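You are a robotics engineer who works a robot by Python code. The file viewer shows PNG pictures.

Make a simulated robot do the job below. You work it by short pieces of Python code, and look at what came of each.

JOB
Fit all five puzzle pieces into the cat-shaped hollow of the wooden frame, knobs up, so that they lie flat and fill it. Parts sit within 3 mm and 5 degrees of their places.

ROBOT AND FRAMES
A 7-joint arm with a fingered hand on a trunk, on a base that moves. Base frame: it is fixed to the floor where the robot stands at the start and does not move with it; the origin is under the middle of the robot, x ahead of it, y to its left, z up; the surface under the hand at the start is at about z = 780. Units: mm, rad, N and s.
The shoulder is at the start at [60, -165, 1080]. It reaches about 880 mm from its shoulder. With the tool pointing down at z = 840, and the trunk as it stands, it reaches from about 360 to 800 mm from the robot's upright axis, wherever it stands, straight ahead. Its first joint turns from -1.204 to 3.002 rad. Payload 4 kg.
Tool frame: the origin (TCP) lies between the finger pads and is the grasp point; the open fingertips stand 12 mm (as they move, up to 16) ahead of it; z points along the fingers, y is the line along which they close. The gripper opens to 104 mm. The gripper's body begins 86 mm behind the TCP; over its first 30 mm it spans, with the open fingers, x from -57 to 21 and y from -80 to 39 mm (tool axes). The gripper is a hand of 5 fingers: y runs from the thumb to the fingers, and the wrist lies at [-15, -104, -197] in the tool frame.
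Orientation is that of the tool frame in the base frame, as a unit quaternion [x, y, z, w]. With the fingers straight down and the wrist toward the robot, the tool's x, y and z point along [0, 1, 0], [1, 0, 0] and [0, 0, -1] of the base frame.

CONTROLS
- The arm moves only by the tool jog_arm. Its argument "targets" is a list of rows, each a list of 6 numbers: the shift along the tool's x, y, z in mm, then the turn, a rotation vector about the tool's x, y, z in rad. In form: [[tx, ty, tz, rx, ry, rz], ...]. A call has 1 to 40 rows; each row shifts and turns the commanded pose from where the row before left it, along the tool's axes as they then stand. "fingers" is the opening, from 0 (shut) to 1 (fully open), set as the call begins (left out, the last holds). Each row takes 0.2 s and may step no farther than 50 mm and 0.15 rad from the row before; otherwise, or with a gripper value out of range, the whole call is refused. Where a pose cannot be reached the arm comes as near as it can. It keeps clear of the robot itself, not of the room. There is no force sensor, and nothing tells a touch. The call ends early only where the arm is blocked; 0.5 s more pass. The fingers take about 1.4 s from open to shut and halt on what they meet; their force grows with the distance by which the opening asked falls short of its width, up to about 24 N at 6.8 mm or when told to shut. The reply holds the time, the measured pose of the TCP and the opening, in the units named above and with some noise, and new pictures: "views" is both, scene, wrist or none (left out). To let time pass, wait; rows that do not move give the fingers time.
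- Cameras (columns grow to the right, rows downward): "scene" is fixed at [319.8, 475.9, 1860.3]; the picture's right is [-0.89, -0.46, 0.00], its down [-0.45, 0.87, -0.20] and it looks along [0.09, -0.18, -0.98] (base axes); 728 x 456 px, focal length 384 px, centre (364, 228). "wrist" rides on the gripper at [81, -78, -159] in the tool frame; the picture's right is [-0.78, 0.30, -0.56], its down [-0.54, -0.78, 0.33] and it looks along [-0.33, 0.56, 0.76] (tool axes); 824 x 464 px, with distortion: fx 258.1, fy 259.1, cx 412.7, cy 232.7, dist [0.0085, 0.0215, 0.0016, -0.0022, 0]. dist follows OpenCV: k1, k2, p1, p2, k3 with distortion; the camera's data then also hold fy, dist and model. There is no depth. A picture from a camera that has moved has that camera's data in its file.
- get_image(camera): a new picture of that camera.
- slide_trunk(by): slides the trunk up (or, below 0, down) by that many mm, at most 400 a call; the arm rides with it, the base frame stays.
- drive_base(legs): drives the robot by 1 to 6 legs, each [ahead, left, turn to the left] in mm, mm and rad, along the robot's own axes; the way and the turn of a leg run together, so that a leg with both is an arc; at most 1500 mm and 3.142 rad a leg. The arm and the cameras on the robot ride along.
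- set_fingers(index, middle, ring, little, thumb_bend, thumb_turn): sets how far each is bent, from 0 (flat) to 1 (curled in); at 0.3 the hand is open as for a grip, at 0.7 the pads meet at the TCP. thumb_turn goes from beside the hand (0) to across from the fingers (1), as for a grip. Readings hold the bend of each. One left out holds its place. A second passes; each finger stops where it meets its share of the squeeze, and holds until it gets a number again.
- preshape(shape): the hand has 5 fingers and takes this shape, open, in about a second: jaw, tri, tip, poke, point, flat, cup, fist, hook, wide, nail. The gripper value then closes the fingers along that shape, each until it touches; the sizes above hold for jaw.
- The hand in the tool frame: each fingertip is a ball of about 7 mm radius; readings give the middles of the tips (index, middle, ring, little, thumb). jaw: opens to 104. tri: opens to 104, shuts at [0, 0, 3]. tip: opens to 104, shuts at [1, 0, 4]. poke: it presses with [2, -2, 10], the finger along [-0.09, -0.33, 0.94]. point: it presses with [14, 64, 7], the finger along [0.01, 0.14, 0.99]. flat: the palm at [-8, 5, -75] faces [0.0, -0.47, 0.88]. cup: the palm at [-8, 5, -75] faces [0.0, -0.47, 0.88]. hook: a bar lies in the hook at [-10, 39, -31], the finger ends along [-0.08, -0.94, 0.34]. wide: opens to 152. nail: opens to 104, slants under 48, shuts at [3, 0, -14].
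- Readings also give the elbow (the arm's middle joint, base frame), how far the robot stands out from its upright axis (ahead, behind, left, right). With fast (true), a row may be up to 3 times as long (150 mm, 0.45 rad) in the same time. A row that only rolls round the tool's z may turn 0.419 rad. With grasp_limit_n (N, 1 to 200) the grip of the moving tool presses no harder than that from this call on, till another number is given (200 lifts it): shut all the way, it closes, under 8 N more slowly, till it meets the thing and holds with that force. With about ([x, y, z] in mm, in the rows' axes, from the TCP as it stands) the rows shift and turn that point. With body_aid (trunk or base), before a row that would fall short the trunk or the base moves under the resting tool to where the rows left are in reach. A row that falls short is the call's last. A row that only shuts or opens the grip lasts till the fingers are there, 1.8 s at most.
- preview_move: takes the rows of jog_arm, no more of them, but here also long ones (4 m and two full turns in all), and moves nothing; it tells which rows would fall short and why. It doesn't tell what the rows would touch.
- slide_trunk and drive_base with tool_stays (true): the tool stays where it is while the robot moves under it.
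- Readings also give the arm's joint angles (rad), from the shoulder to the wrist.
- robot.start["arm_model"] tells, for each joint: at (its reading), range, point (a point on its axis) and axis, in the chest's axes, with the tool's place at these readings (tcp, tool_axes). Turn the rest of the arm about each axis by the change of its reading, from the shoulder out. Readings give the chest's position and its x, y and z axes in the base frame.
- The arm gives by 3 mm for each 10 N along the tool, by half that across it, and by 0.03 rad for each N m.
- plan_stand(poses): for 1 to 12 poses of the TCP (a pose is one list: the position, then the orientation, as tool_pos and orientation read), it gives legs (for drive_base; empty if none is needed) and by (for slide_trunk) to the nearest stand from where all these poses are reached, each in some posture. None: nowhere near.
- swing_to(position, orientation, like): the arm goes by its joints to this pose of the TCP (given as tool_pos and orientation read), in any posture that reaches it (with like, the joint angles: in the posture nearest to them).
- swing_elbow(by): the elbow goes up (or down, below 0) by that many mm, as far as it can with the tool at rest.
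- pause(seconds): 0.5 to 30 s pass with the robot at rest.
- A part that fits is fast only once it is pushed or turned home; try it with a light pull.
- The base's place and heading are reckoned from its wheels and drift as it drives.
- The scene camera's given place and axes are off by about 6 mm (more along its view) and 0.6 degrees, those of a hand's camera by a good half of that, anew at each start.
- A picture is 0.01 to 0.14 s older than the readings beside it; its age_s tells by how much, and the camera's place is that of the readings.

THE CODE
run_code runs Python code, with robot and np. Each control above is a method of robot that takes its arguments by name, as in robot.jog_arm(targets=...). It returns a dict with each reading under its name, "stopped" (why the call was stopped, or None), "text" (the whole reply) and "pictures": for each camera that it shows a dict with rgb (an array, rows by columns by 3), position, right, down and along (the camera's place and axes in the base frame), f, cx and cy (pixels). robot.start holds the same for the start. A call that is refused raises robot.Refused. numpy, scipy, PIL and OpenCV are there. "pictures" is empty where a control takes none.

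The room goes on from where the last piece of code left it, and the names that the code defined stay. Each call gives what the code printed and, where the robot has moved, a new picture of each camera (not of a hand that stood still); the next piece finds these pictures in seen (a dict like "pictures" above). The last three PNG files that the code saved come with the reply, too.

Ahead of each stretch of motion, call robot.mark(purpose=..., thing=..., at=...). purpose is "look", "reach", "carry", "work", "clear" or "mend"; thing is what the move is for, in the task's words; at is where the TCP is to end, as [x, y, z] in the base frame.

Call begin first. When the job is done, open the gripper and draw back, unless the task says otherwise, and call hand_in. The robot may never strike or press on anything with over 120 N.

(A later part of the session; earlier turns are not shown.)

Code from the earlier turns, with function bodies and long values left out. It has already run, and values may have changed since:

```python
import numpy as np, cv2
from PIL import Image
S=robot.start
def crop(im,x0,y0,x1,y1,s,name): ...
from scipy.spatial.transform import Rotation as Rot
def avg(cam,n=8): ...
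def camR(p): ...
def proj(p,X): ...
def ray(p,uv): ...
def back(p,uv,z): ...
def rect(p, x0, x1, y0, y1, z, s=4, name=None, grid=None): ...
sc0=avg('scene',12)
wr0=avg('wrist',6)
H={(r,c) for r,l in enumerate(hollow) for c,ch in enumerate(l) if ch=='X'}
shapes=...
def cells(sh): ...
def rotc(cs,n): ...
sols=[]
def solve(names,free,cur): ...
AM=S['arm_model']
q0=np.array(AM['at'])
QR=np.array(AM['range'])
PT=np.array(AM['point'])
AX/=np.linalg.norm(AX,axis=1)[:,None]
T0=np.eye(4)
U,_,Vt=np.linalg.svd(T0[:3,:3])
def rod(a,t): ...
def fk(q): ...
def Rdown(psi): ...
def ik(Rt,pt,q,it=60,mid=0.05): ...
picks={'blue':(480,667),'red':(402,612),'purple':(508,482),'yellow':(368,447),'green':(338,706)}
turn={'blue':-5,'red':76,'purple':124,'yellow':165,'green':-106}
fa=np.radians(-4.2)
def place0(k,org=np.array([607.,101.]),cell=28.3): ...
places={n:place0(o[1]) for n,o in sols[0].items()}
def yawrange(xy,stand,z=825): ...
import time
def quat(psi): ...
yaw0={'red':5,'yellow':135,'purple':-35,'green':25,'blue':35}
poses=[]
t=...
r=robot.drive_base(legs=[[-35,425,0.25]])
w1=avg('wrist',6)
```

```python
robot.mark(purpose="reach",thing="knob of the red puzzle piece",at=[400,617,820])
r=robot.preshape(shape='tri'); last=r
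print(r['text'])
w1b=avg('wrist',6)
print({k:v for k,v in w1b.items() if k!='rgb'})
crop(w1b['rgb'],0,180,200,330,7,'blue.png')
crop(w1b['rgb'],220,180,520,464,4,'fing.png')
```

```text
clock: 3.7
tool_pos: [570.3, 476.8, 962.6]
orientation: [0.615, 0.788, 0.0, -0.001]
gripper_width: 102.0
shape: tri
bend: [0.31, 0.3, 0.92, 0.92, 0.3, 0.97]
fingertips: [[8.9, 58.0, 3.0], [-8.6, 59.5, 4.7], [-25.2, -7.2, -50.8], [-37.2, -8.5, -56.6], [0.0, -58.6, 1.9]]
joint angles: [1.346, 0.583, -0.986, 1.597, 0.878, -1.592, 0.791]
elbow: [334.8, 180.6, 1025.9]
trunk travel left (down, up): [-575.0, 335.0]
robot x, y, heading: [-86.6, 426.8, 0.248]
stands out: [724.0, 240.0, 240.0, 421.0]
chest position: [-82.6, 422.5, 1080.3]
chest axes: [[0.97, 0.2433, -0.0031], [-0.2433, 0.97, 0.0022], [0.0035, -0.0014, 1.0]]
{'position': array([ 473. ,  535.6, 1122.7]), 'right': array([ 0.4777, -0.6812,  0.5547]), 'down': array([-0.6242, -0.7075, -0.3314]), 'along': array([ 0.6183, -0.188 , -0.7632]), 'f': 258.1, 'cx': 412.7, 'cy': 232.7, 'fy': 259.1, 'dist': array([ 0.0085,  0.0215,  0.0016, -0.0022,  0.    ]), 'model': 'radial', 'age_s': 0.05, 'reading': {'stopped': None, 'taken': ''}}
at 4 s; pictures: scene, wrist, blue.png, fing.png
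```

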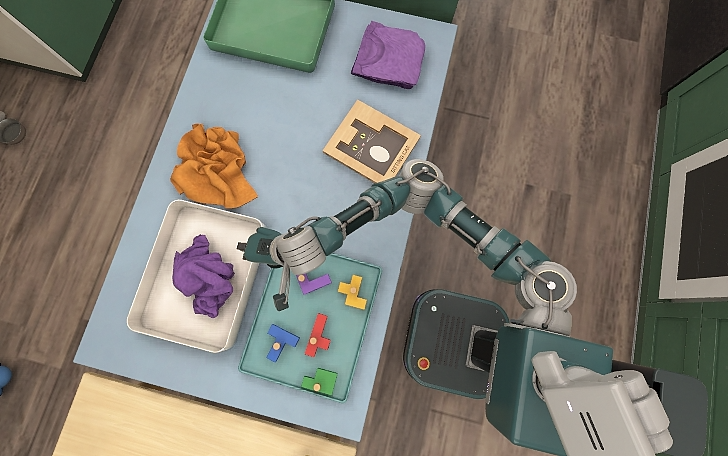

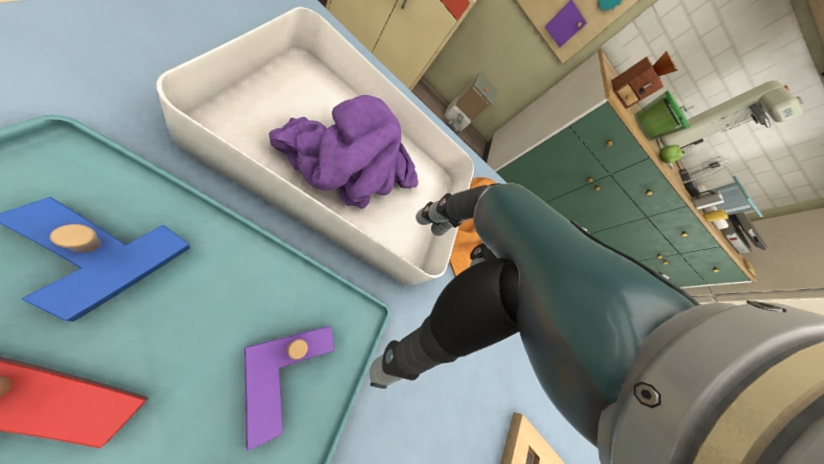

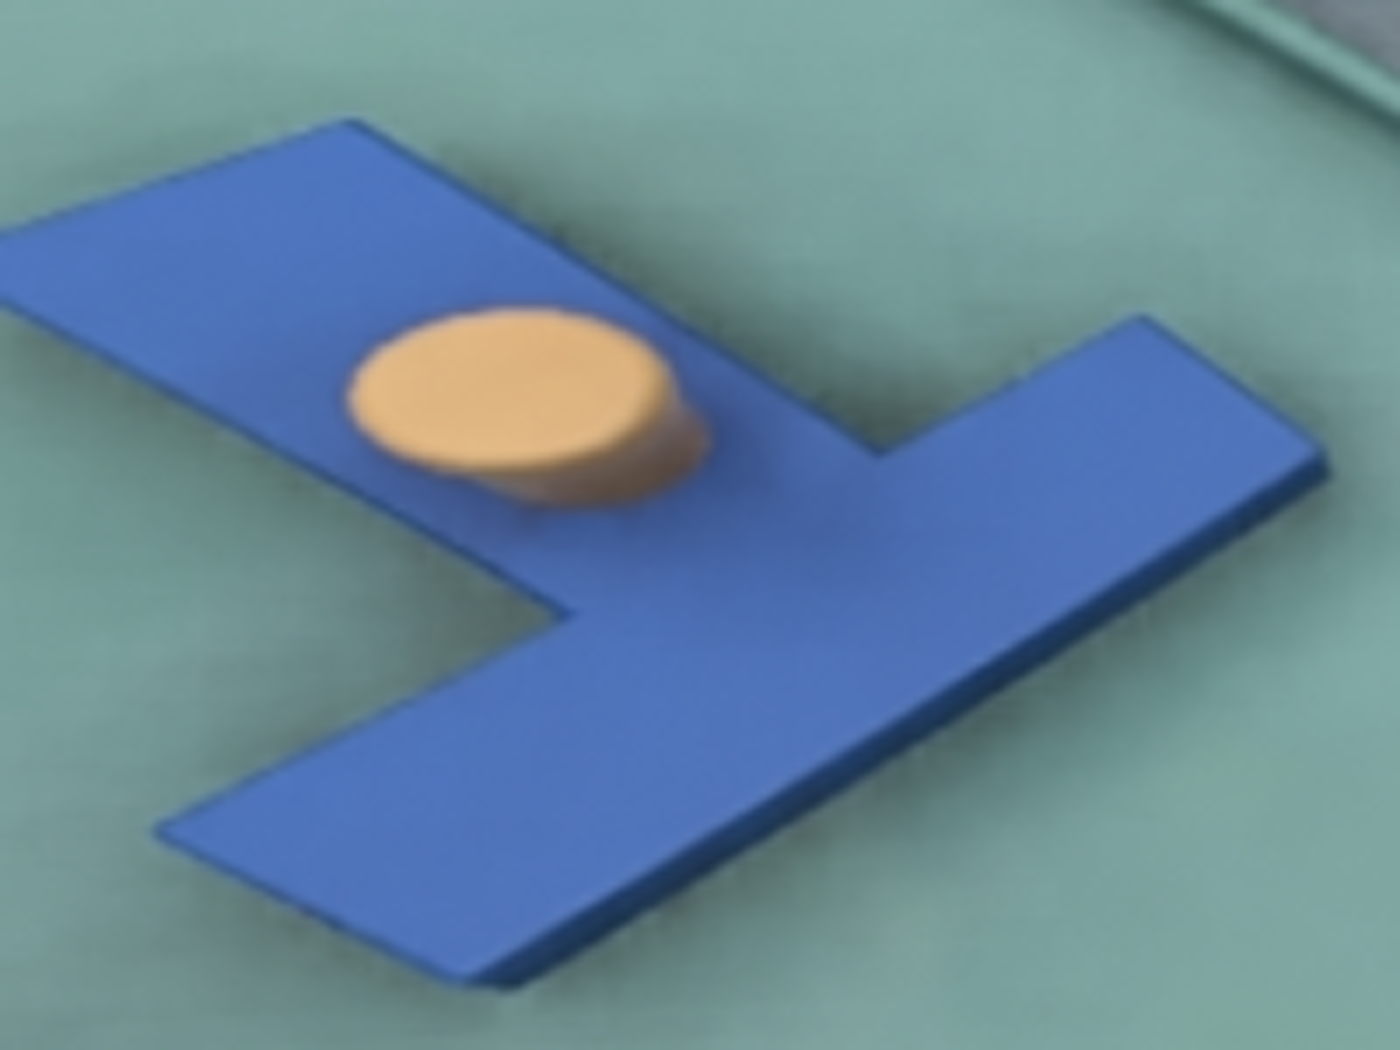

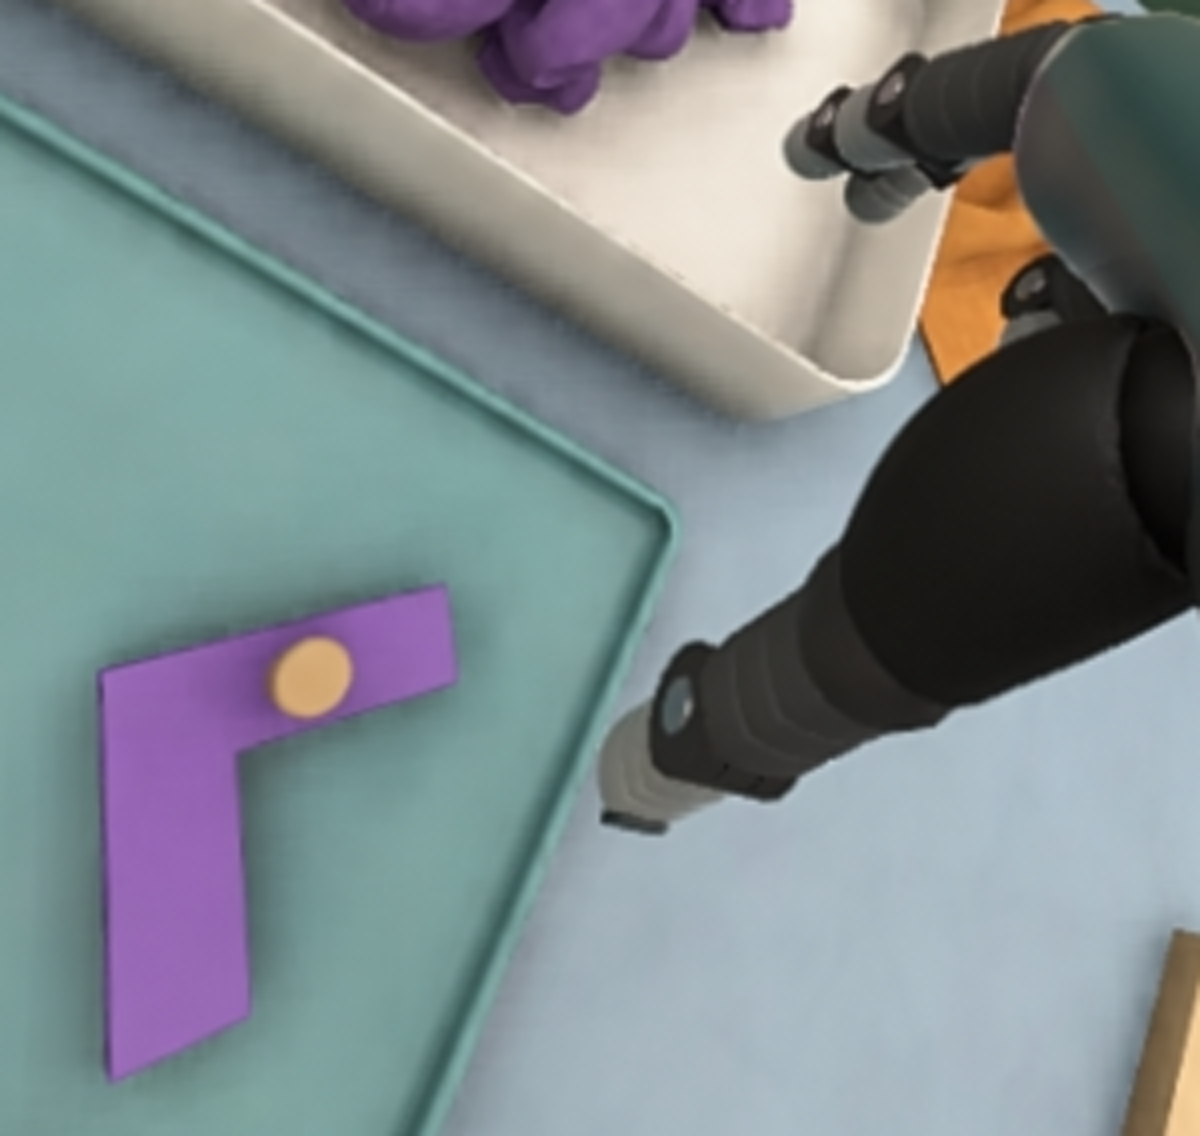

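```python
LOG=[(S,wr0),(last,w1b)]
def mountest():
    ts=[];Rs=[]
    for r,p in LOG:
        Rt=Rot.from_quat(r['orientation']).as_matrix()
        ts.append(Rt.T@(p['position']-np.array(r['tool_pos']))); Rs.append(Rt.T@camR(p).T)
    return np.array(ts),Rot.from_matrix(np.array(Rs))
ts,Rs=mountest(); print(ts, Rs.as_matrix().round(4))
Mt=np.array([81.,-78.5,-159.]); MR=Rs.mean().as_matrix()
def toolpose(p):
    R=camR(p).T@MR.T; return R,p['position']-R@Mt
def yawof(R): return np.degrees(np.arctan2(R[1,1],R[0,1]))
def tiltof(R): return np.degrees(R[:2,2])
def mkrows(Rs,ps):
    rows=[]
    for i in range(1,len(ps)):
        rows.append([float(v) for v in np.r_[Rs[i-1].T@(ps[i]-ps[i-1]),Rot.from_matrix(Rs[i-1].T@Rs[i]).as_rotvec()]])
    return rows
def path(R0,p0,R1,p1,via=(),dyaw=None,vmax=42,wmax=0.135,nmin=2,turn=(0,1),blend=35):
    # polyline with rounded corners, eased at both ends; the turn runs along with it
    P=[np.array(p0,float)]+[np.array(v,float) for v in via]+[np.array(p1,float)]
    pts=[P[0]]
    for i in range(1,len(P)-1):
        a,b,c=P[i-1],P[i],P[i+1]; la,lc=np.linalg.norm(a-b),np.linalg.norm(c-b)
        A=b+(a-b)/la*min(blend,la*.5); C=b+(c-b)/lc*min(blend,lc*.5)
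        for t in np.linspace(0,1,12): pts.append((1-t)**2*A+2*t*(1-t)*b+t*t*C)
    pts.append(P[-1]); pts=np.array(pts)
    s=np.r_[0,np.cumsum(np.linalg.norm(np.diff(pts,axis=0),axis=1)+1e-9)]; L=s[-1]
    if dyaw is None: dyaw=(yawof(R1)-yawof(R0)+180)%360-180
    dy=np.radians(dyaw); res=Rot.from_matrix((rod([0,0,1],dy)@R0).T@R1).as_rotvec()
    for n in range(nmin,80):
        k=np.arange(n)+.5; v=np.minimum(1,np.minimum(k,n-k)/2.2); u=np.r_[0,np.cumsum(v)]/v.sum()
        ps=np.stack([np.interp(u*L,s,pts[:,j]) for j in range(3)],1)
        w=np.clip((u-turn[0])/(turn[1]-turn[0]),0,1)
        Rs=[rod([0,0,1],dy*x)@R0@Rot.from_rotvec(res*x).as_matrix() for x in w]
        rows=mkrows(Rs,ps); a=np.array(rows)
        if np.linalg.norm(a[:,:3],axis=1).max()<=vmax and np.linalg.norm(a[:,3:],axis=1).max()<=wmax: break
    return rows
VIEWS={}
def snap(name,n=5):
    global cur
    cur=avg('wrist',n); VIEWS[name]=cur; LOG.append((last,cur))
    R,p=toolpose(cur); print(name,'tcp',p.round(2),'yaw %.2f'%yawof(R),'tilt',tiltof(R).round(2),'| read',last['tool_pos'],last['gripper_width'],last['stopped'])
    return cur
def jog(rows,**kw):
    global last
    for i in range(0,len(rows),40):
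        last=robot.jog_arm(targets=rows[i:i+40],**kw)
        if last['stopped']: print('STOPPED',last['text']); break
    return last
VIEWS['w1b']=w1b; cur=w1b
R0,p0=toolpose(cur); print(p0,yawof(R0),tiltof(R0))
rows=path(R0,p0,Rdown(np.radians(-34)),[400,616,885])
print(len(rows)); print(robot.preview_move(targets=rows)['text'])
```

```text
[[  82.01125946  -79.73956393 -158.17169553]
 [  80.92726063  -80.29868691 -159.87382327]] [[[-0.7755 -0.5365 -0.3329]
  [ 0.2978 -0.7757  0.5564]
  [-0.5567  0.3324  0.7613]]

 [[-0.776  -0.5352 -0.3337]
  [ 0.2972 -0.7769  0.555 ]
  [-0.5563  0.3315  0.762 ]]]
[568.43747228 476.19545834 963.42966593] 14.013475989652504 [-0.12253964  0.06342387]
9
every row is in reach
fingertips at the last pose, as now bent (base frame): [[453.0, 591.0, 882.0], [444.0, 576.0, 881.0], [380.0, 599.0, 935.0], [371.0, 591.0, 941.0], [351.0, 649.0, 883.0]]
at 4 s; pictures: scene, wrist
```

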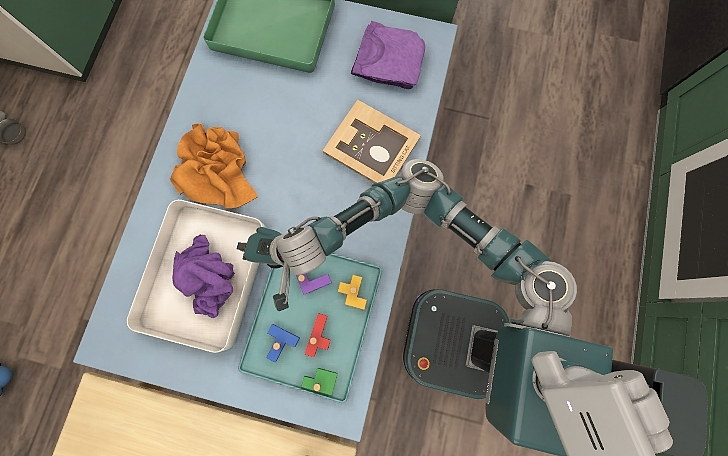

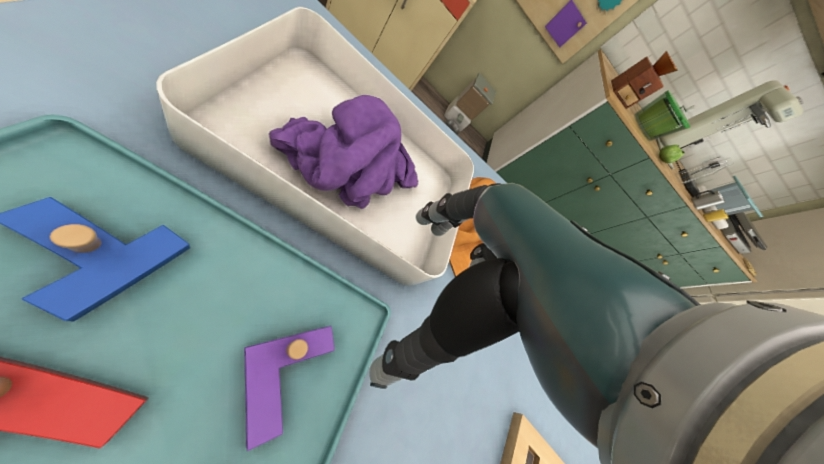

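```python
robot.mark(purpose="reach",thing="knob of the red puzzle piece",at=[400,616,885])
jog(rows,fingers=0.45)
print(last['text'])
snap('r_hover')
Image.fromarray(cv2.resize(cur['rgb'],None,fx=2,fy=2,interpolation=cv2.INTER_CUBIC)).save('w.png')
rect(cur,260,580,400,760,797,3,'trayw.png',20);
```

```text
clock: 6.0
tool_pos: [400.5, 616.9, 885.0]
orientation: [0.884, 0.468, -0.001, 0.0]
gripper_width: 46.1
shape: tri
bend: [0.52, 0.52, 0.95, 0.96, 0.52, 1.0]
fingertips: [[9.5, 30.9, 4.7], [-9.1, 30.4, 3.1], [-25.4, -6.5, -54.1], [-35.6, -8.2, -60.9], [-0.2, -31.2, 3.4]]
joint angles: [1.573, 0.106, -1.571, 1.632, 1.084, -2.019, 2.253]
elbow: [345.3, 348.3, 1084.0]
joints allow a turn about the tool's z of: [1.047, -4.887]
trunk travel left (down, up): [-575.0, 335.0]
robot x, y, heading: [-86.6, 426.8, 0.248]
stands out: [569.0, 240.0, 240.0, 240.0]
chest position: [-82.5, 424.1, 1083.4]
chest axes: [[0.97, 0.2432, -0.003], [-0.2432, 0.97, 0.0006], [0.003, 0.0001, 1.0]]
r_hover tcp [402.24 616.12 886.23] yaw -34.19 tilt [ 0.01 -0.17] | read [400.5, 616.9, 885.0] 46.1 None
at 6 s; pictures: scene, wrist, w.png, trayw.png
```

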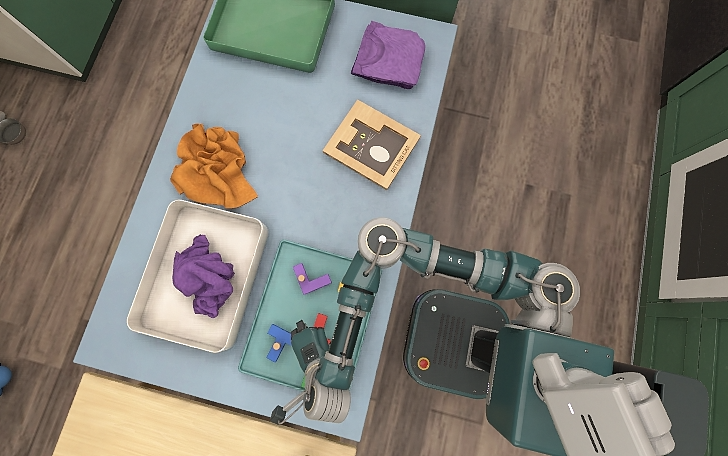

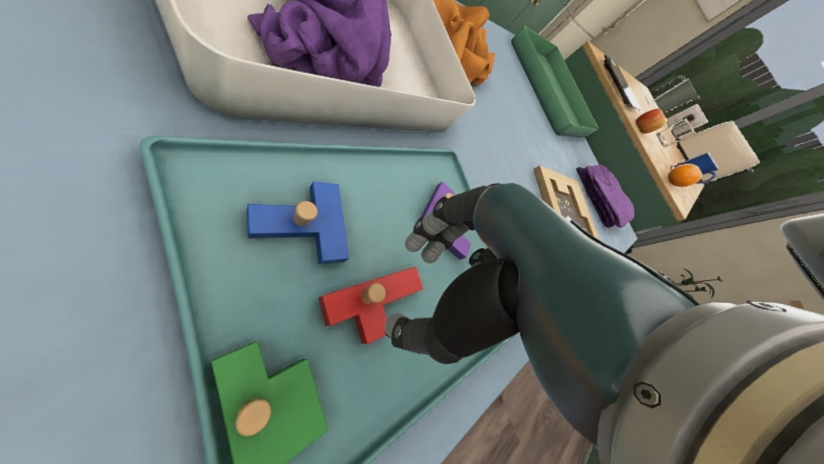

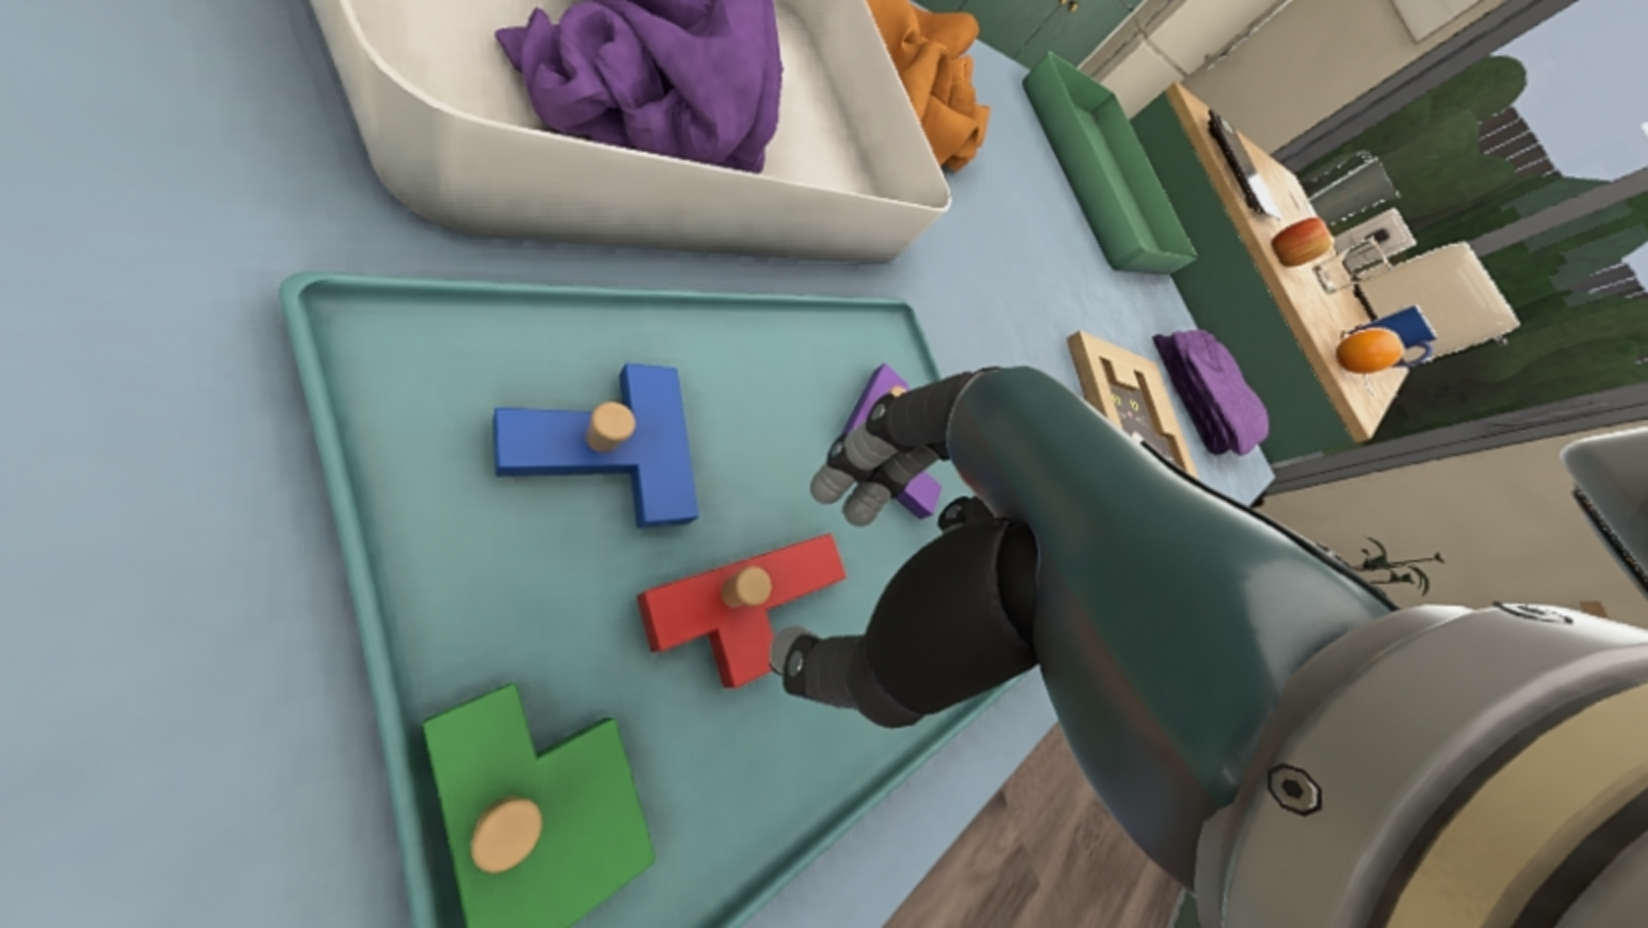

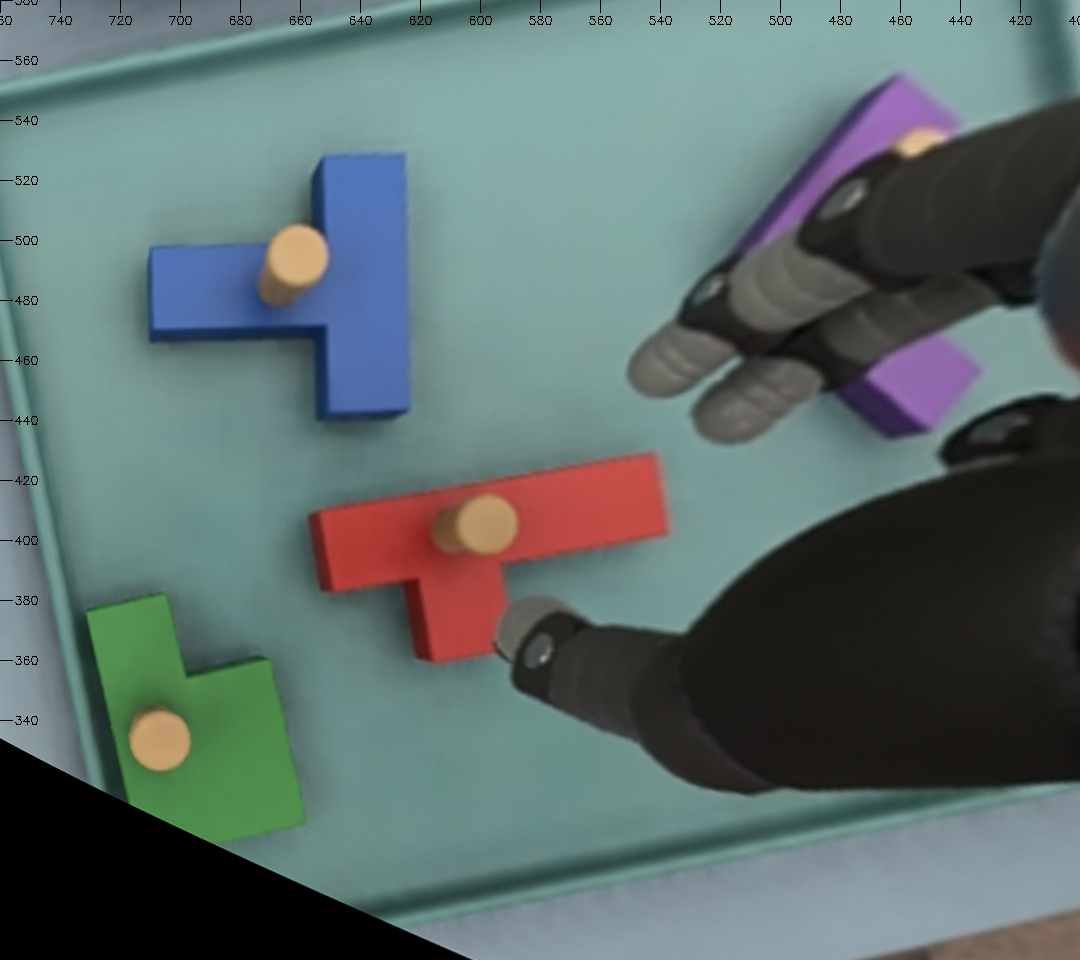

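```python
from scipy.optimize import least_squares
from scipy.ndimage import map_coordinates, gaussian_filter1d
def outline(cs):
    # corners in cell units (u=up,v=left), counter-clockwise seen from above
    E=set()
    for r,c in cs:
        u,v=-r,-c; k=[(u-.5,v-.5),(u+.5,v-.5),(u+.5,v+.5),(u-.5,v+.5)]
        for i in range(4):
            e=(k[i],k[(i+1)%4])
            if (e[1],e[0]) in E: E.remove((e[1],e[0]))
            else: E.add(e)
    nx=dict(E); s=min(nx); P=[s]
    while nx[P[-1]]!=s: P.append(nx[P[-1]])
    P=np.array(P); d0=P-np.roll(P,1,0); d1=np.roll(P,-1,0)-P
    return P[np.abs(d0[:,0]*d1[:,1]-d0[:,1]*d1[:,0])>0]
def poly(P,a,g):
    d0=P-np.roll(P,1,0); d1=np.roll(P,-1,0)-P
    d0=d0/np.linalg.norm(d0,axis=1)[:,None]; d1=d1/np.linalg.norm(d1,axis=1)[:,None]
    nin=lambda d:np.c_[-d[:,1],d[:,0]]
    return P*a+g*(nin(d0)+nin(d1))
OUT={n:outline(cells(sh)) for n,sh in shapes.items()}
OUT['hollow']=outline(sorted(H))
def pose2(x,y,z,th): return rod([0,0,1],np.radians(th)),np.array([x,y,z],float)
def W(pose,P2,dz=0): return np.c_[P2,np.full(len(P2),dz)]@pose[0].T+pose[1]
def tri(ps,uvs):
    A=np.zeros((3,3));b=np.zeros(3)
    for p,uv in zip(ps,uvs):
        d=ray(p,uv)[0]; d/=np.linalg.norm(d); M=np.eye(3)-np.outer(d,d); A+=M; b+=M@p['position']
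    X=np.linalg.solve(A,b); return X,[(proj(p,X)[0]-uv).round(2) for p,uv in zip(ps,uvs)]
def show(p,polys,box,s,name,pts=None):
    x0,y0,x1,y1=[int(v) for v in box]; x0=max(x0,0);y0=max(y0,0)
    c=cv2.resize(p['rgb'][y0:y1,x0:x1],None,fx=s,fy=s,interpolation=cv2.INTER_CUBIC)
    f=lambda uv:((uv-[x0,y0]+.5)*s-.5)
    for X in polys:
        X=np.asarray(X); X=np.concatenate([np.linspace(X[i],X[(i+1)%len(X)],6) for i in range(len(X))])
        cv2.polylines(c,[np.round(f(proj(p,X))*16).astype(np.int32)],True,(255,255,255),1,cv2.LINE_AA,4)
    if pts is not None:
        for q in f(np.asarray(pts)): cv2.circle(c,tuple(np.round(q*16).astype(int)),24,(255,255,0),-1,cv2.LINE_AA,4)
    Image.fromarray(c).save(name)
rh=VIEWS['r_hover']
crop(rh['rgb'],235,170,435,360,6,'a.png')
for a,b in [((1140/7-.5,180+316/7-.5),(313,182.5)),((1322/7-.5,180+450/7-.5),(338,183.7)),((462/7-.5,180+982/7-.5),(348,258.5)),((157/7-.5,180+831/7-.5),(321.5,260.5)),((508/7-.5,180+388/7-.5),(306.3,210))]:
    print(tri([w1b,rh],[np.array(a),np.array(b)]))
```

```text
(array([520.54036007, 654.31377586, 805.91056464]), [array([ 0.36, -0.88]), array([0.44, 0.78])])
(array([521.72661749, 628.2437859 , 806.42468097]), [array([ 0.64, -1.58]), array([0.73, 1.34])])
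(array([439.82182027, 626.54285594, 804.17586108]), [array([ 2.  , -2.33]), array([0.83, 1.35])])
(array([439.19961204, 652.65099046, 804.66426733]), [array([ 2.46, -2.38]), array([0.89, 1.43])])
(array([479.52274747, 668.52322825, 827.36118991]), [array([ 1.2 , -1.94]), array([0.92, 1.52])])
at 6 s; pictures: a.png
```

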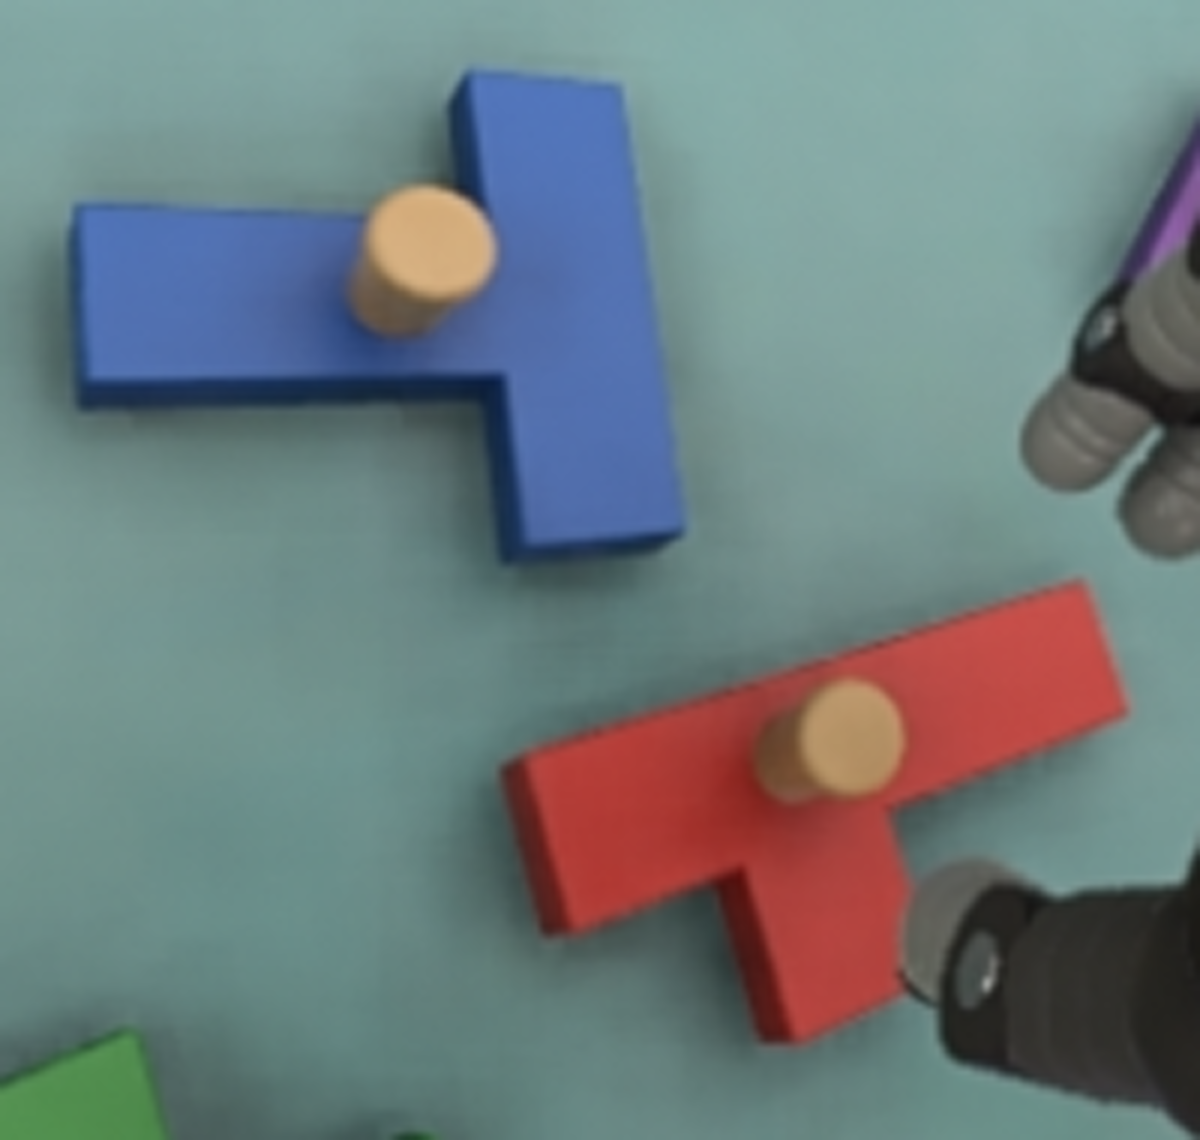

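```python
print(seen['wrist']['position'],seen['wrist']['along'],rh['position'],rh['along'])
def corr(p,m,d=np.zeros(6)):
    # m: mount correction (tool axes: shift of the camera, turn of it); d: error of this view's tool pose (base axes)
    R,t=toolpose(p); R=Rot.from_rotvec(d[3:]).as_matrix()@R; t=t+d[:3]
    q={k:v for k,v in p.items()}; Rc=R@Rot.from_rotvec(m[3:]).as_matrix()@MR
    q['position']=t+R@(Mt+m[:3]); q['right'],q['down'],q['along']=Rc.T
    return q
def hue_ok(c,n):
    r,g,b=c.T
    return {'red':(r>1.8*g)&(r>1.8*b),'blue':(b>1.35*g)&(b>1.6*r),'green':(g>1.35*r)&(g>1.35*b),'purple':(b>1.35*g)&(r>1.15*g),
     'yellow':(r>2.0*b)&(g>1.6*b)&(r>130),'wood':(r>1.2*b)&(r<2.1*b)&(g>1.08*b)&(r>130)}[n]
def edges(p,pose,P2,col,win=2.0,step=1.5,inside=1,dz=0,only=None,mins=5,margin=2.5):
    im=p['rgb'].astype(np.float32); out=[]
    for i in range(len(P2)):
        if only is not None and i not in only: continue
        A,B=P2[i],P2[(i+1)%len(P2)]; L=np.linalg.norm(B-A); d=(B-A)/L; nin=np.array([-d[1],d[0]])*inside
        t=np.arange(margin,L-margin+.01,step); Q=A+t[:,None]*d
        uv=proj(p,W(pose,Q,dz)); tg=proj(p,W(pose,Q+d*.5,dz))-uv; tg/=np.linalg.norm(tg,axis=1)[:,None]
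        nn=np.c_[-tg[:,1],tg[:,0]]; nn*=-np.sign(((proj(p,W(pose,Q+nin*.5,dz))-uv)*nn).sum(1))[:,None]  # points away from the face
        s=np.arange(-6,6.01,.1)
        prof=0
        for o in(-.7,0,.7):
            XY=uv[:,None,:]+s[None,:,None]*nn[:,None,:]+o*tg[:,None,:]
            prof=prof+np.stack([map_coordinates(im[...,c],[XY[...,1],XY[...,0]],order=1,mode='nearest') for c in range(3)],-1)/3
        lum=prof@[.3,.59,.11]
        gr=gaussian_filter1d(prof,4,axis=1,order=1)*10; gl=gr@[.3,.59,.11]
        mag=np.sqrt(gl**2+.1*((gr-gl[...,None])**2).sum(-1))
        w=np.where(np.abs(s)<=win)[0]
        for j in range(len(t)):
            if not(6<uv[j,0]<im.shape[1]-7 and 6<uv[j,1]<im.shape[0]-7): continue
            m=mag[j]; ks=[k for k in w if m[k]>=m[k-1] and m[k]>m[k+1] and m[k]>max(mins,.3*m[w].max())]
            if not ks: continue
            k=ks[0]
            if k<28 or not hue_ok(prof[j,[k-28]],col)[0]: continue
            oc=prof[j,min(k+28,len(s)-1)]
            if oc.max()-oc.min()<0.12*oc.max() and col!='wood' and oc.max()<150 and not(oc[0]>oc[2]+8): continue   # the grey or black hand
            ds=s[k]+.1*.5*(m[k-1]-m[k+1])/(m[k-1]-2*m[k]+m[k+1])
            out.append((i,t[j]/L,*(uv[j]+ds*nn[j]),*nn[j]))
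    return np.array(out).reshape(-1,6)
def eres(p,pose,P2,E,dz=0):
    if len(E)==0: return np.zeros(0)
    i=E[:,0].astype(int); Q=P2[i]+E[:,1:2]*(P2[(i+1)%len(P2)]-P2[i])
    return ((proj(p,W(pose,Q,dz))-E[:,2:4])*E[:,4:6]).sum(1)
def fit1(p,n,x,a,g,wins=(4,3,2,1.5),free=(0,1,2,3)):
    P2=poly(OUT[n],a,g); x=np.array(x,float); free=list(free)
    def full(y): z=x.copy(); z[free]=y; return z
    for w in wins:
        E=edges(p,pose2(*x),P2,n,w)
        if len(E)<15: return x,E,9
        x=full(least_squares(lambda y:eres(p,pose2(*full(y)),P2,E),x[free],loss='soft_l1',f_scale=.3).x)
    return x,E,np.median(np.abs(eres(p,pose2(*x),P2,E)))
init={('w1b','blue'):(480,671,802,1),('w1b','purple'):(510,483,802,-39),('r_hover','blue'):(482,668,802,1),('r_hover','red'):(401,612,802,10),('r_hover','green'):(334,706,802,13)}
OBS={}
for (v,n),x in init.items():
    x,E,r=fit1(VIEWS[v],n,x,27.7,.5); OBS[v,n]=(x,E); print(v,n,x.round(2),len(E),round(r,3))
show(rh,[],(200,170,435,464),5,'a.png',np.concatenate([OBS[k][1][:,2:4] for k in OBS if k[0]=='r_hover']))
show(w1b,[],(0,180,350,464),4,'b.png',np.concatenate([OBS[k][1][:,2:4] for k in OBS if k[0]=='w1b']))
```

```text
[ 382.8  727.7 1044.9] [ 0.2725 -0.5902 -0.7598] [ 382.8  727.7 1044.9] [ 0.2725 -0.5902 -0.7598]
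w1b blue [478.43 668.71 801.27   1.42] 178 0.27
w1b purple [506.69 483.17 801.9  -39.77] 194 0.269
r_hover blue [481.14 668.78 806.73   1.27] 185 0.15
r_hover red [402.69 613.65 806.26   9.82] 164 0.25
r_hover green [124.35 645.71 778.06  15.67] 0 9
at 6 s; pictures: a.png, b.png
```

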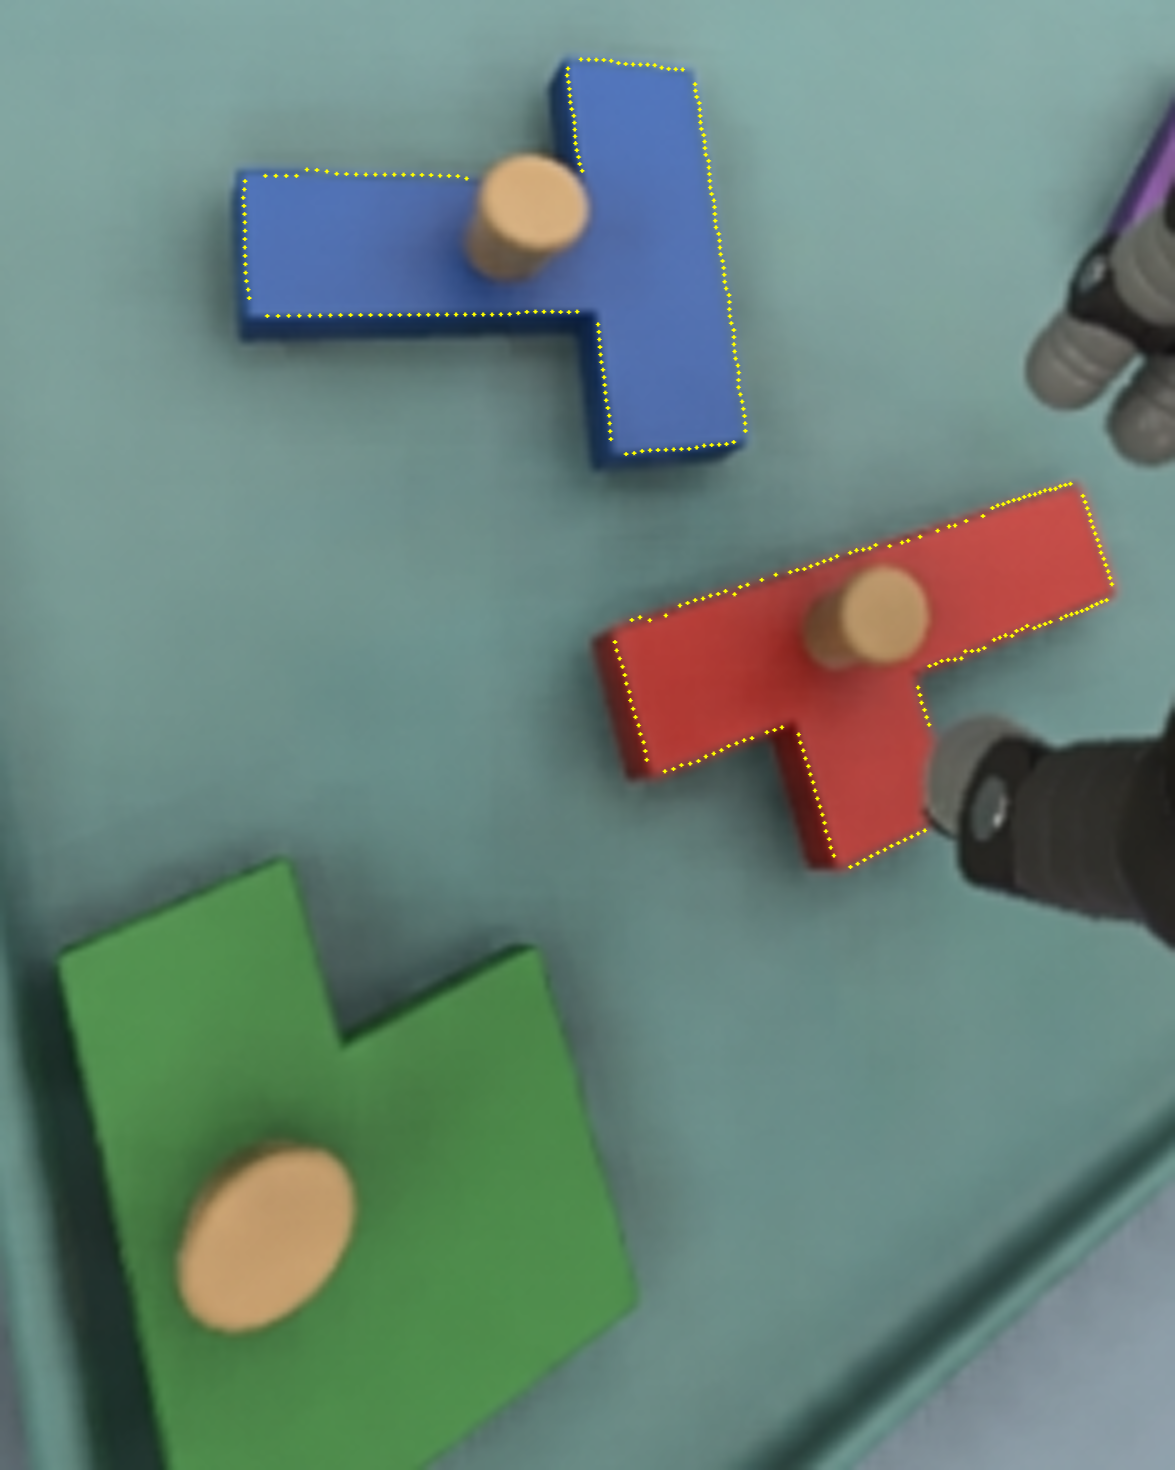

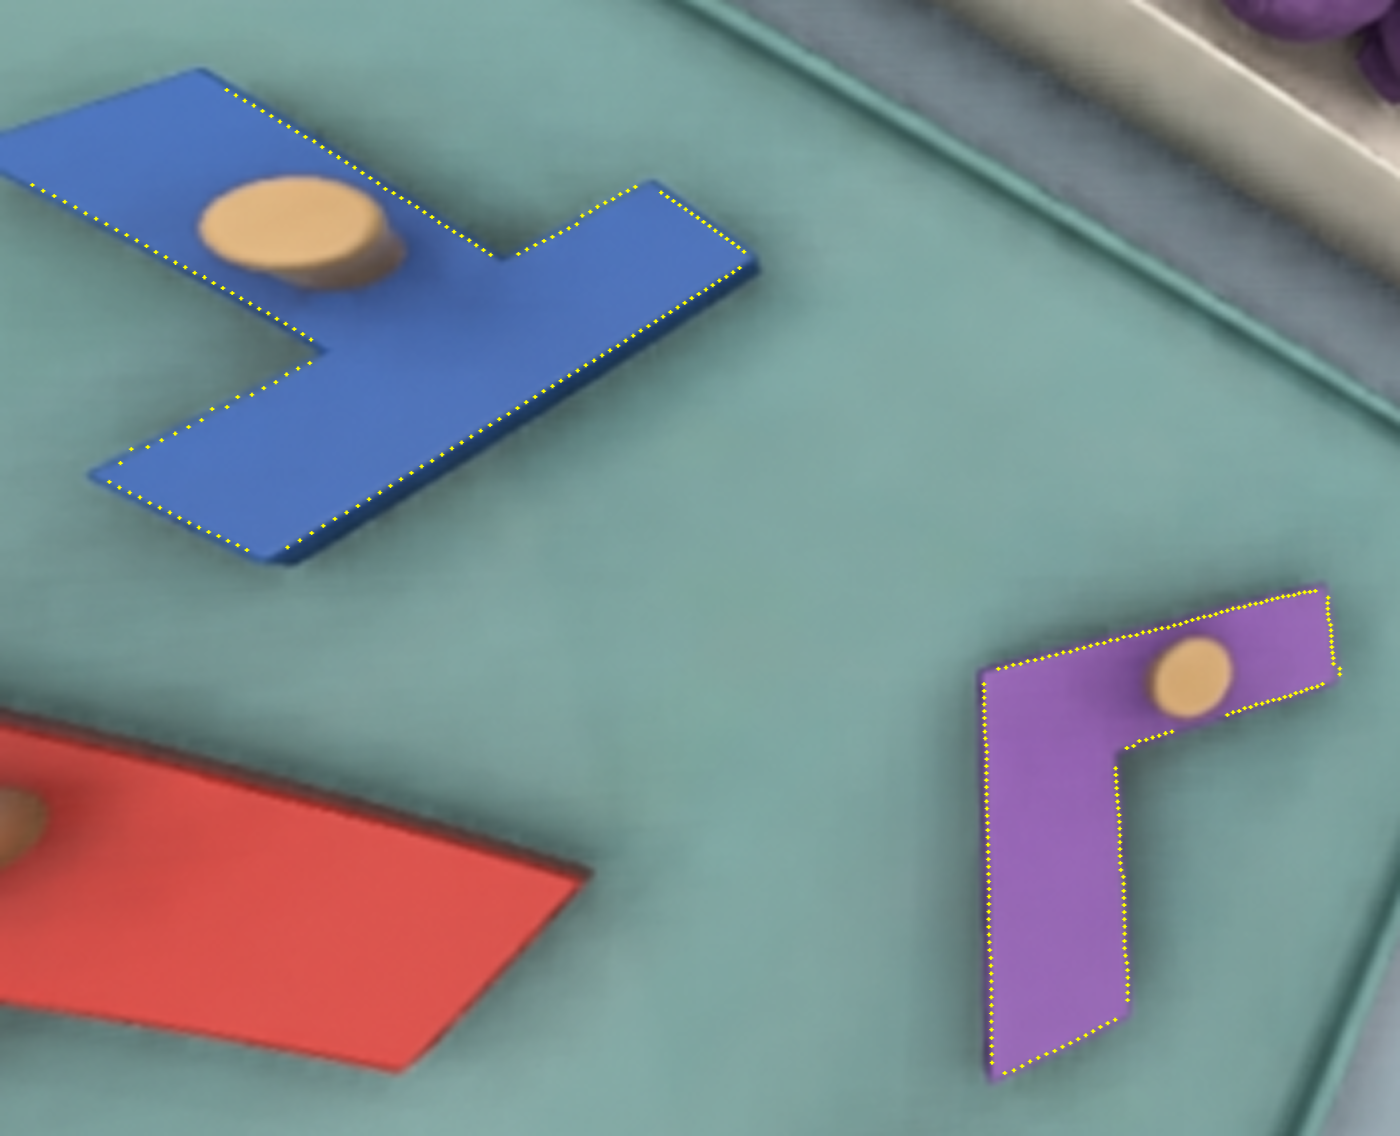

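```python
def meanprof(p,pose,P2,i,t0=3,t1=None,dz=0):
    im=p['rgb'].astype(np.float32)
    A,B=P2[i],P2[(i+1)%len(P2)]; L=np.linalg.norm(B-A); d=(B-A)/L; nin=np.array([-d[1],d[0]])
    t=np.arange(t0,t1 or L-3,.3); Q=A+t[:,None]*d
    uv=proj(p,W(pose,Q,dz)); tg=proj(p,W(pose,Q+d*.5,dz))-uv; tg/=np.linalg.norm(tg,axis=1)[:,None]
    nn=np.c_[-tg[:,1],tg[:,0]]; nn*=-np.sign(((proj(p,W(pose,Q+nin*.5,dz))-uv)*nn).sum(1))[:,None]
    s=np.arange(-5,8.01,.5); XY=uv[:,None,:]+s[None,:,None]*nn[:,None,:]
    wall=((proj(p,W(pose,Q,dz-10))-uv)*nn).sum(1).mean()
    return s,np.stack([map_coordinates(im[...,c],[XY[...,1],XY[...,0]],order=3,mode='nearest') for c in range(3)],-1).mean(0),wall
np.set_printoptions(linewidth=220,suppress=True)
for n in('blue','red'):
    x=OBS['r_hover',n][0]; P2=poly(OUT[n],27.7,.5)
    for i in range(len(P2)):
        s,pr,wall=meanprof(rh,pose2(*x),P2,i)
        print(n,i,'wall %.1f'%wall); print('  Y',(pr@[.299,.587,.114]).round().astype(int)); print('  C',(pr[:,2]-pr[:,1] if n=='blue' else pr[:,0]-pr[:,1]).round().astype(int))
print(s)
```

```text
blue 0 wall -3.9
  Y [112 112 112 112 112 112 111 111 113 117 123 129 132 132 132 133 134 135 135 137 138 139 140 141 142 143 144]
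  C [65 65 65 64 64 62 59 53 45 35 25 15  7  2 -1 -2 -3 -3 -3 -3 -3 -3 -3 -3 -3 -3 -4]
blue 1 wall -4.8
  Y [115 115 115 115 115 115 115 114 113 115 124 136 144 147 148 147 147 148 150 152 153 153 154 154 154 155 155]
  C [69 69 69 70 70 69 67 64 57 48 37 26 15  7  2 -1 -3 -3 -3 -3 -3 -3 -3 -3 -3 -3 -3]
blue 2 wall 3.2
  Y [113 113 113 113 113 113 114 114 108  94  76  61  54  52  54  58  61  69  81  95 104 108 110 113 116 120 123]
  C [ 68  68  68  68  67  67  66  65  62  58  53  47  40  34  28  23  18  13   8   2  -2  -6  -8 -10 -11 -11 -12]
blue 3 wall -4.5
  Y [128 129 129 129 129 129 129 128 125 126 131 137 141 141 141 141 141 140 138 134 130 127 125 126 126 127 128]
  C [ 28  28  28  28  29  28  27  24  19  13   5  -2  -8 -11 -13 -14 -14 -12 -11  -9  -7  -5  -4  -3  -3  -2  -2]
blue 4 wall 1.2
  Y [111 112 112 112 112 112 112 112 110 103  93  81  73  72  78  87  96 102 104 105 105 107 108 110 112 114 116]
  C [66 66 66 66 67 67 67 66 65 62 57 50 41 31 22 14  7  2  0 -2 -3 -3 -3 -3 -3 -3 -3]
blue 5 wall 3.6
  Y [94 94 94 95 96 96 97 97 95 86 70 54 44 41 41 41 40 42 47 56 69 79 84 86 87 88 91]
  C [56 56 57 57 57 57 57 56 54 51 47 42 37 33 30 27 24 21 18 13  9  5  2  0 -1 -2 -2]
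blue 6 wall 3.3
  Y [109 109 108 108 108 109 109 108 102  89  72  57  46  42  41  41  40  41  47  56  64  70  72  74  74  75  77]
  C [61 61 61 61 61 61 60 59 57 53 49 44 40 36 32 29 26 23 19 15 10  6  4  2  1  1  1]
blue 7 wall 2.3
  Y [106 106 106 105 105 105 106 105 102  92  77  60  51  49  51  56  64  73  80  84  86  87  88  89  91  92  94]
  C [61 61 61 61 61 60 60 58 56 52 47 41 34 27 21 16 12  8  4  2  0 -1 -1 -1 -1 -1 -2]
red 0 wall -4.7
  Y [101 102 101 101 100 100  99  99  99  98  97  96  95  95  95  95  94  93  92  90  89  88  87  86  86  86  85]
  C [ 95  90  84  78  73  68  62  55  46  35  24  13   4  -2  -6  -8  -9  -9  -9  -9  -9  -9  -9 -10 -10 -10 -10]
red 1 wall -0.5
  Y [107 107 106 106 106 107 107 106 102  98  97  98  99 100 102 104 105 106 107 109 111 113 115 117 118 120 121]
  C [114 114 115 115 116 115 112 106  95  79  58  36  15  -1 -12 -19 -22 -24 -25 -25 -26 -26 -27 -27 -28 -28 -28]
red 2 wall -5.2
  Y [112 112 112 112 112 112 111 111 114 121 129 135 137 138 138 139 139 140 140 141 142 143 143 143 143 143 144]
  C [119 119 119 119 119 117 112 104  90  71  48  25   4 -11 -21 -27 -30 -31 -31 -31 -31 -31 -32 -32 -33 -33 -33]
red 3 wall -0.5
  Y [105 104 104 103 103 104 104 102  98  95  98 104 108 109 110 111 112 113 114 116 118 120 121 123 123 124 125]
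  C [103 105 106 108 109 108 105  98  85  68  47  25   6  -8 -17 -22 -24 -25 -26 -26 -26 -26 -27 -27 -28 -28 -28]
red 4 wall 3.6
  Y [94 95 95 95 96 96 97 97 93 85 72 61 54 52 52 51 50 50 53 59 66 73 76 77 79 80 82]
  C [119 118 118 118 117 116 115 112 107  99  90  81  71  64  58  54  49  43  34  23  11  -1 -10 -16 -20 -21 -22]
red 5 wall -0.6
  Y [91 92 92 93 93 94 94 93 90 85 78 72 68 66 66 67 68 68 69 70 71 72 73 74 75 76 77]
  C [117 117 117 117 117 116 113 107  97  83  65  46  28  13   3  -2  -5  -6  -6  -6  -6  -6  -6  -7  -7  -7  -7]
red 6 wall 4.3
  Y [98 98 98 98 98 99 99 98 94 84 70 56 47 43 42 42 42 41 40 40 44 51 57 60 61 62 64]
  C [111 111 111 111 111 110 109 106 102  95  88  80  72  66  61  58  55  53  48  42  32  21  10   0  -7 -12 -15]
red 7 wall -1.8
  Y [101 101 100  99  99  99  99  98  95  92  93  97 100 101 101 102 105 107 108 110 112 113 114 115 115 116 116]
  C [102 100  99  98  97  95  93  88  79  66  49  30  11  -4 -14 -21 -24 -26 -27 -27 -28 -28 -29 -29 -29 -29 -29]
[-5.  -4.5 -4.  -3.5 -3.  -2.5 -2.  -1.5 -1.  -0.5  0.   0.5  1.   1.5  2.   2.5  3.   3.5  4.   4.5  5.   5.5  6.   6.5  7.   7.5  8. ]
at 6 s; pictures: none, as the robot has not moved
```

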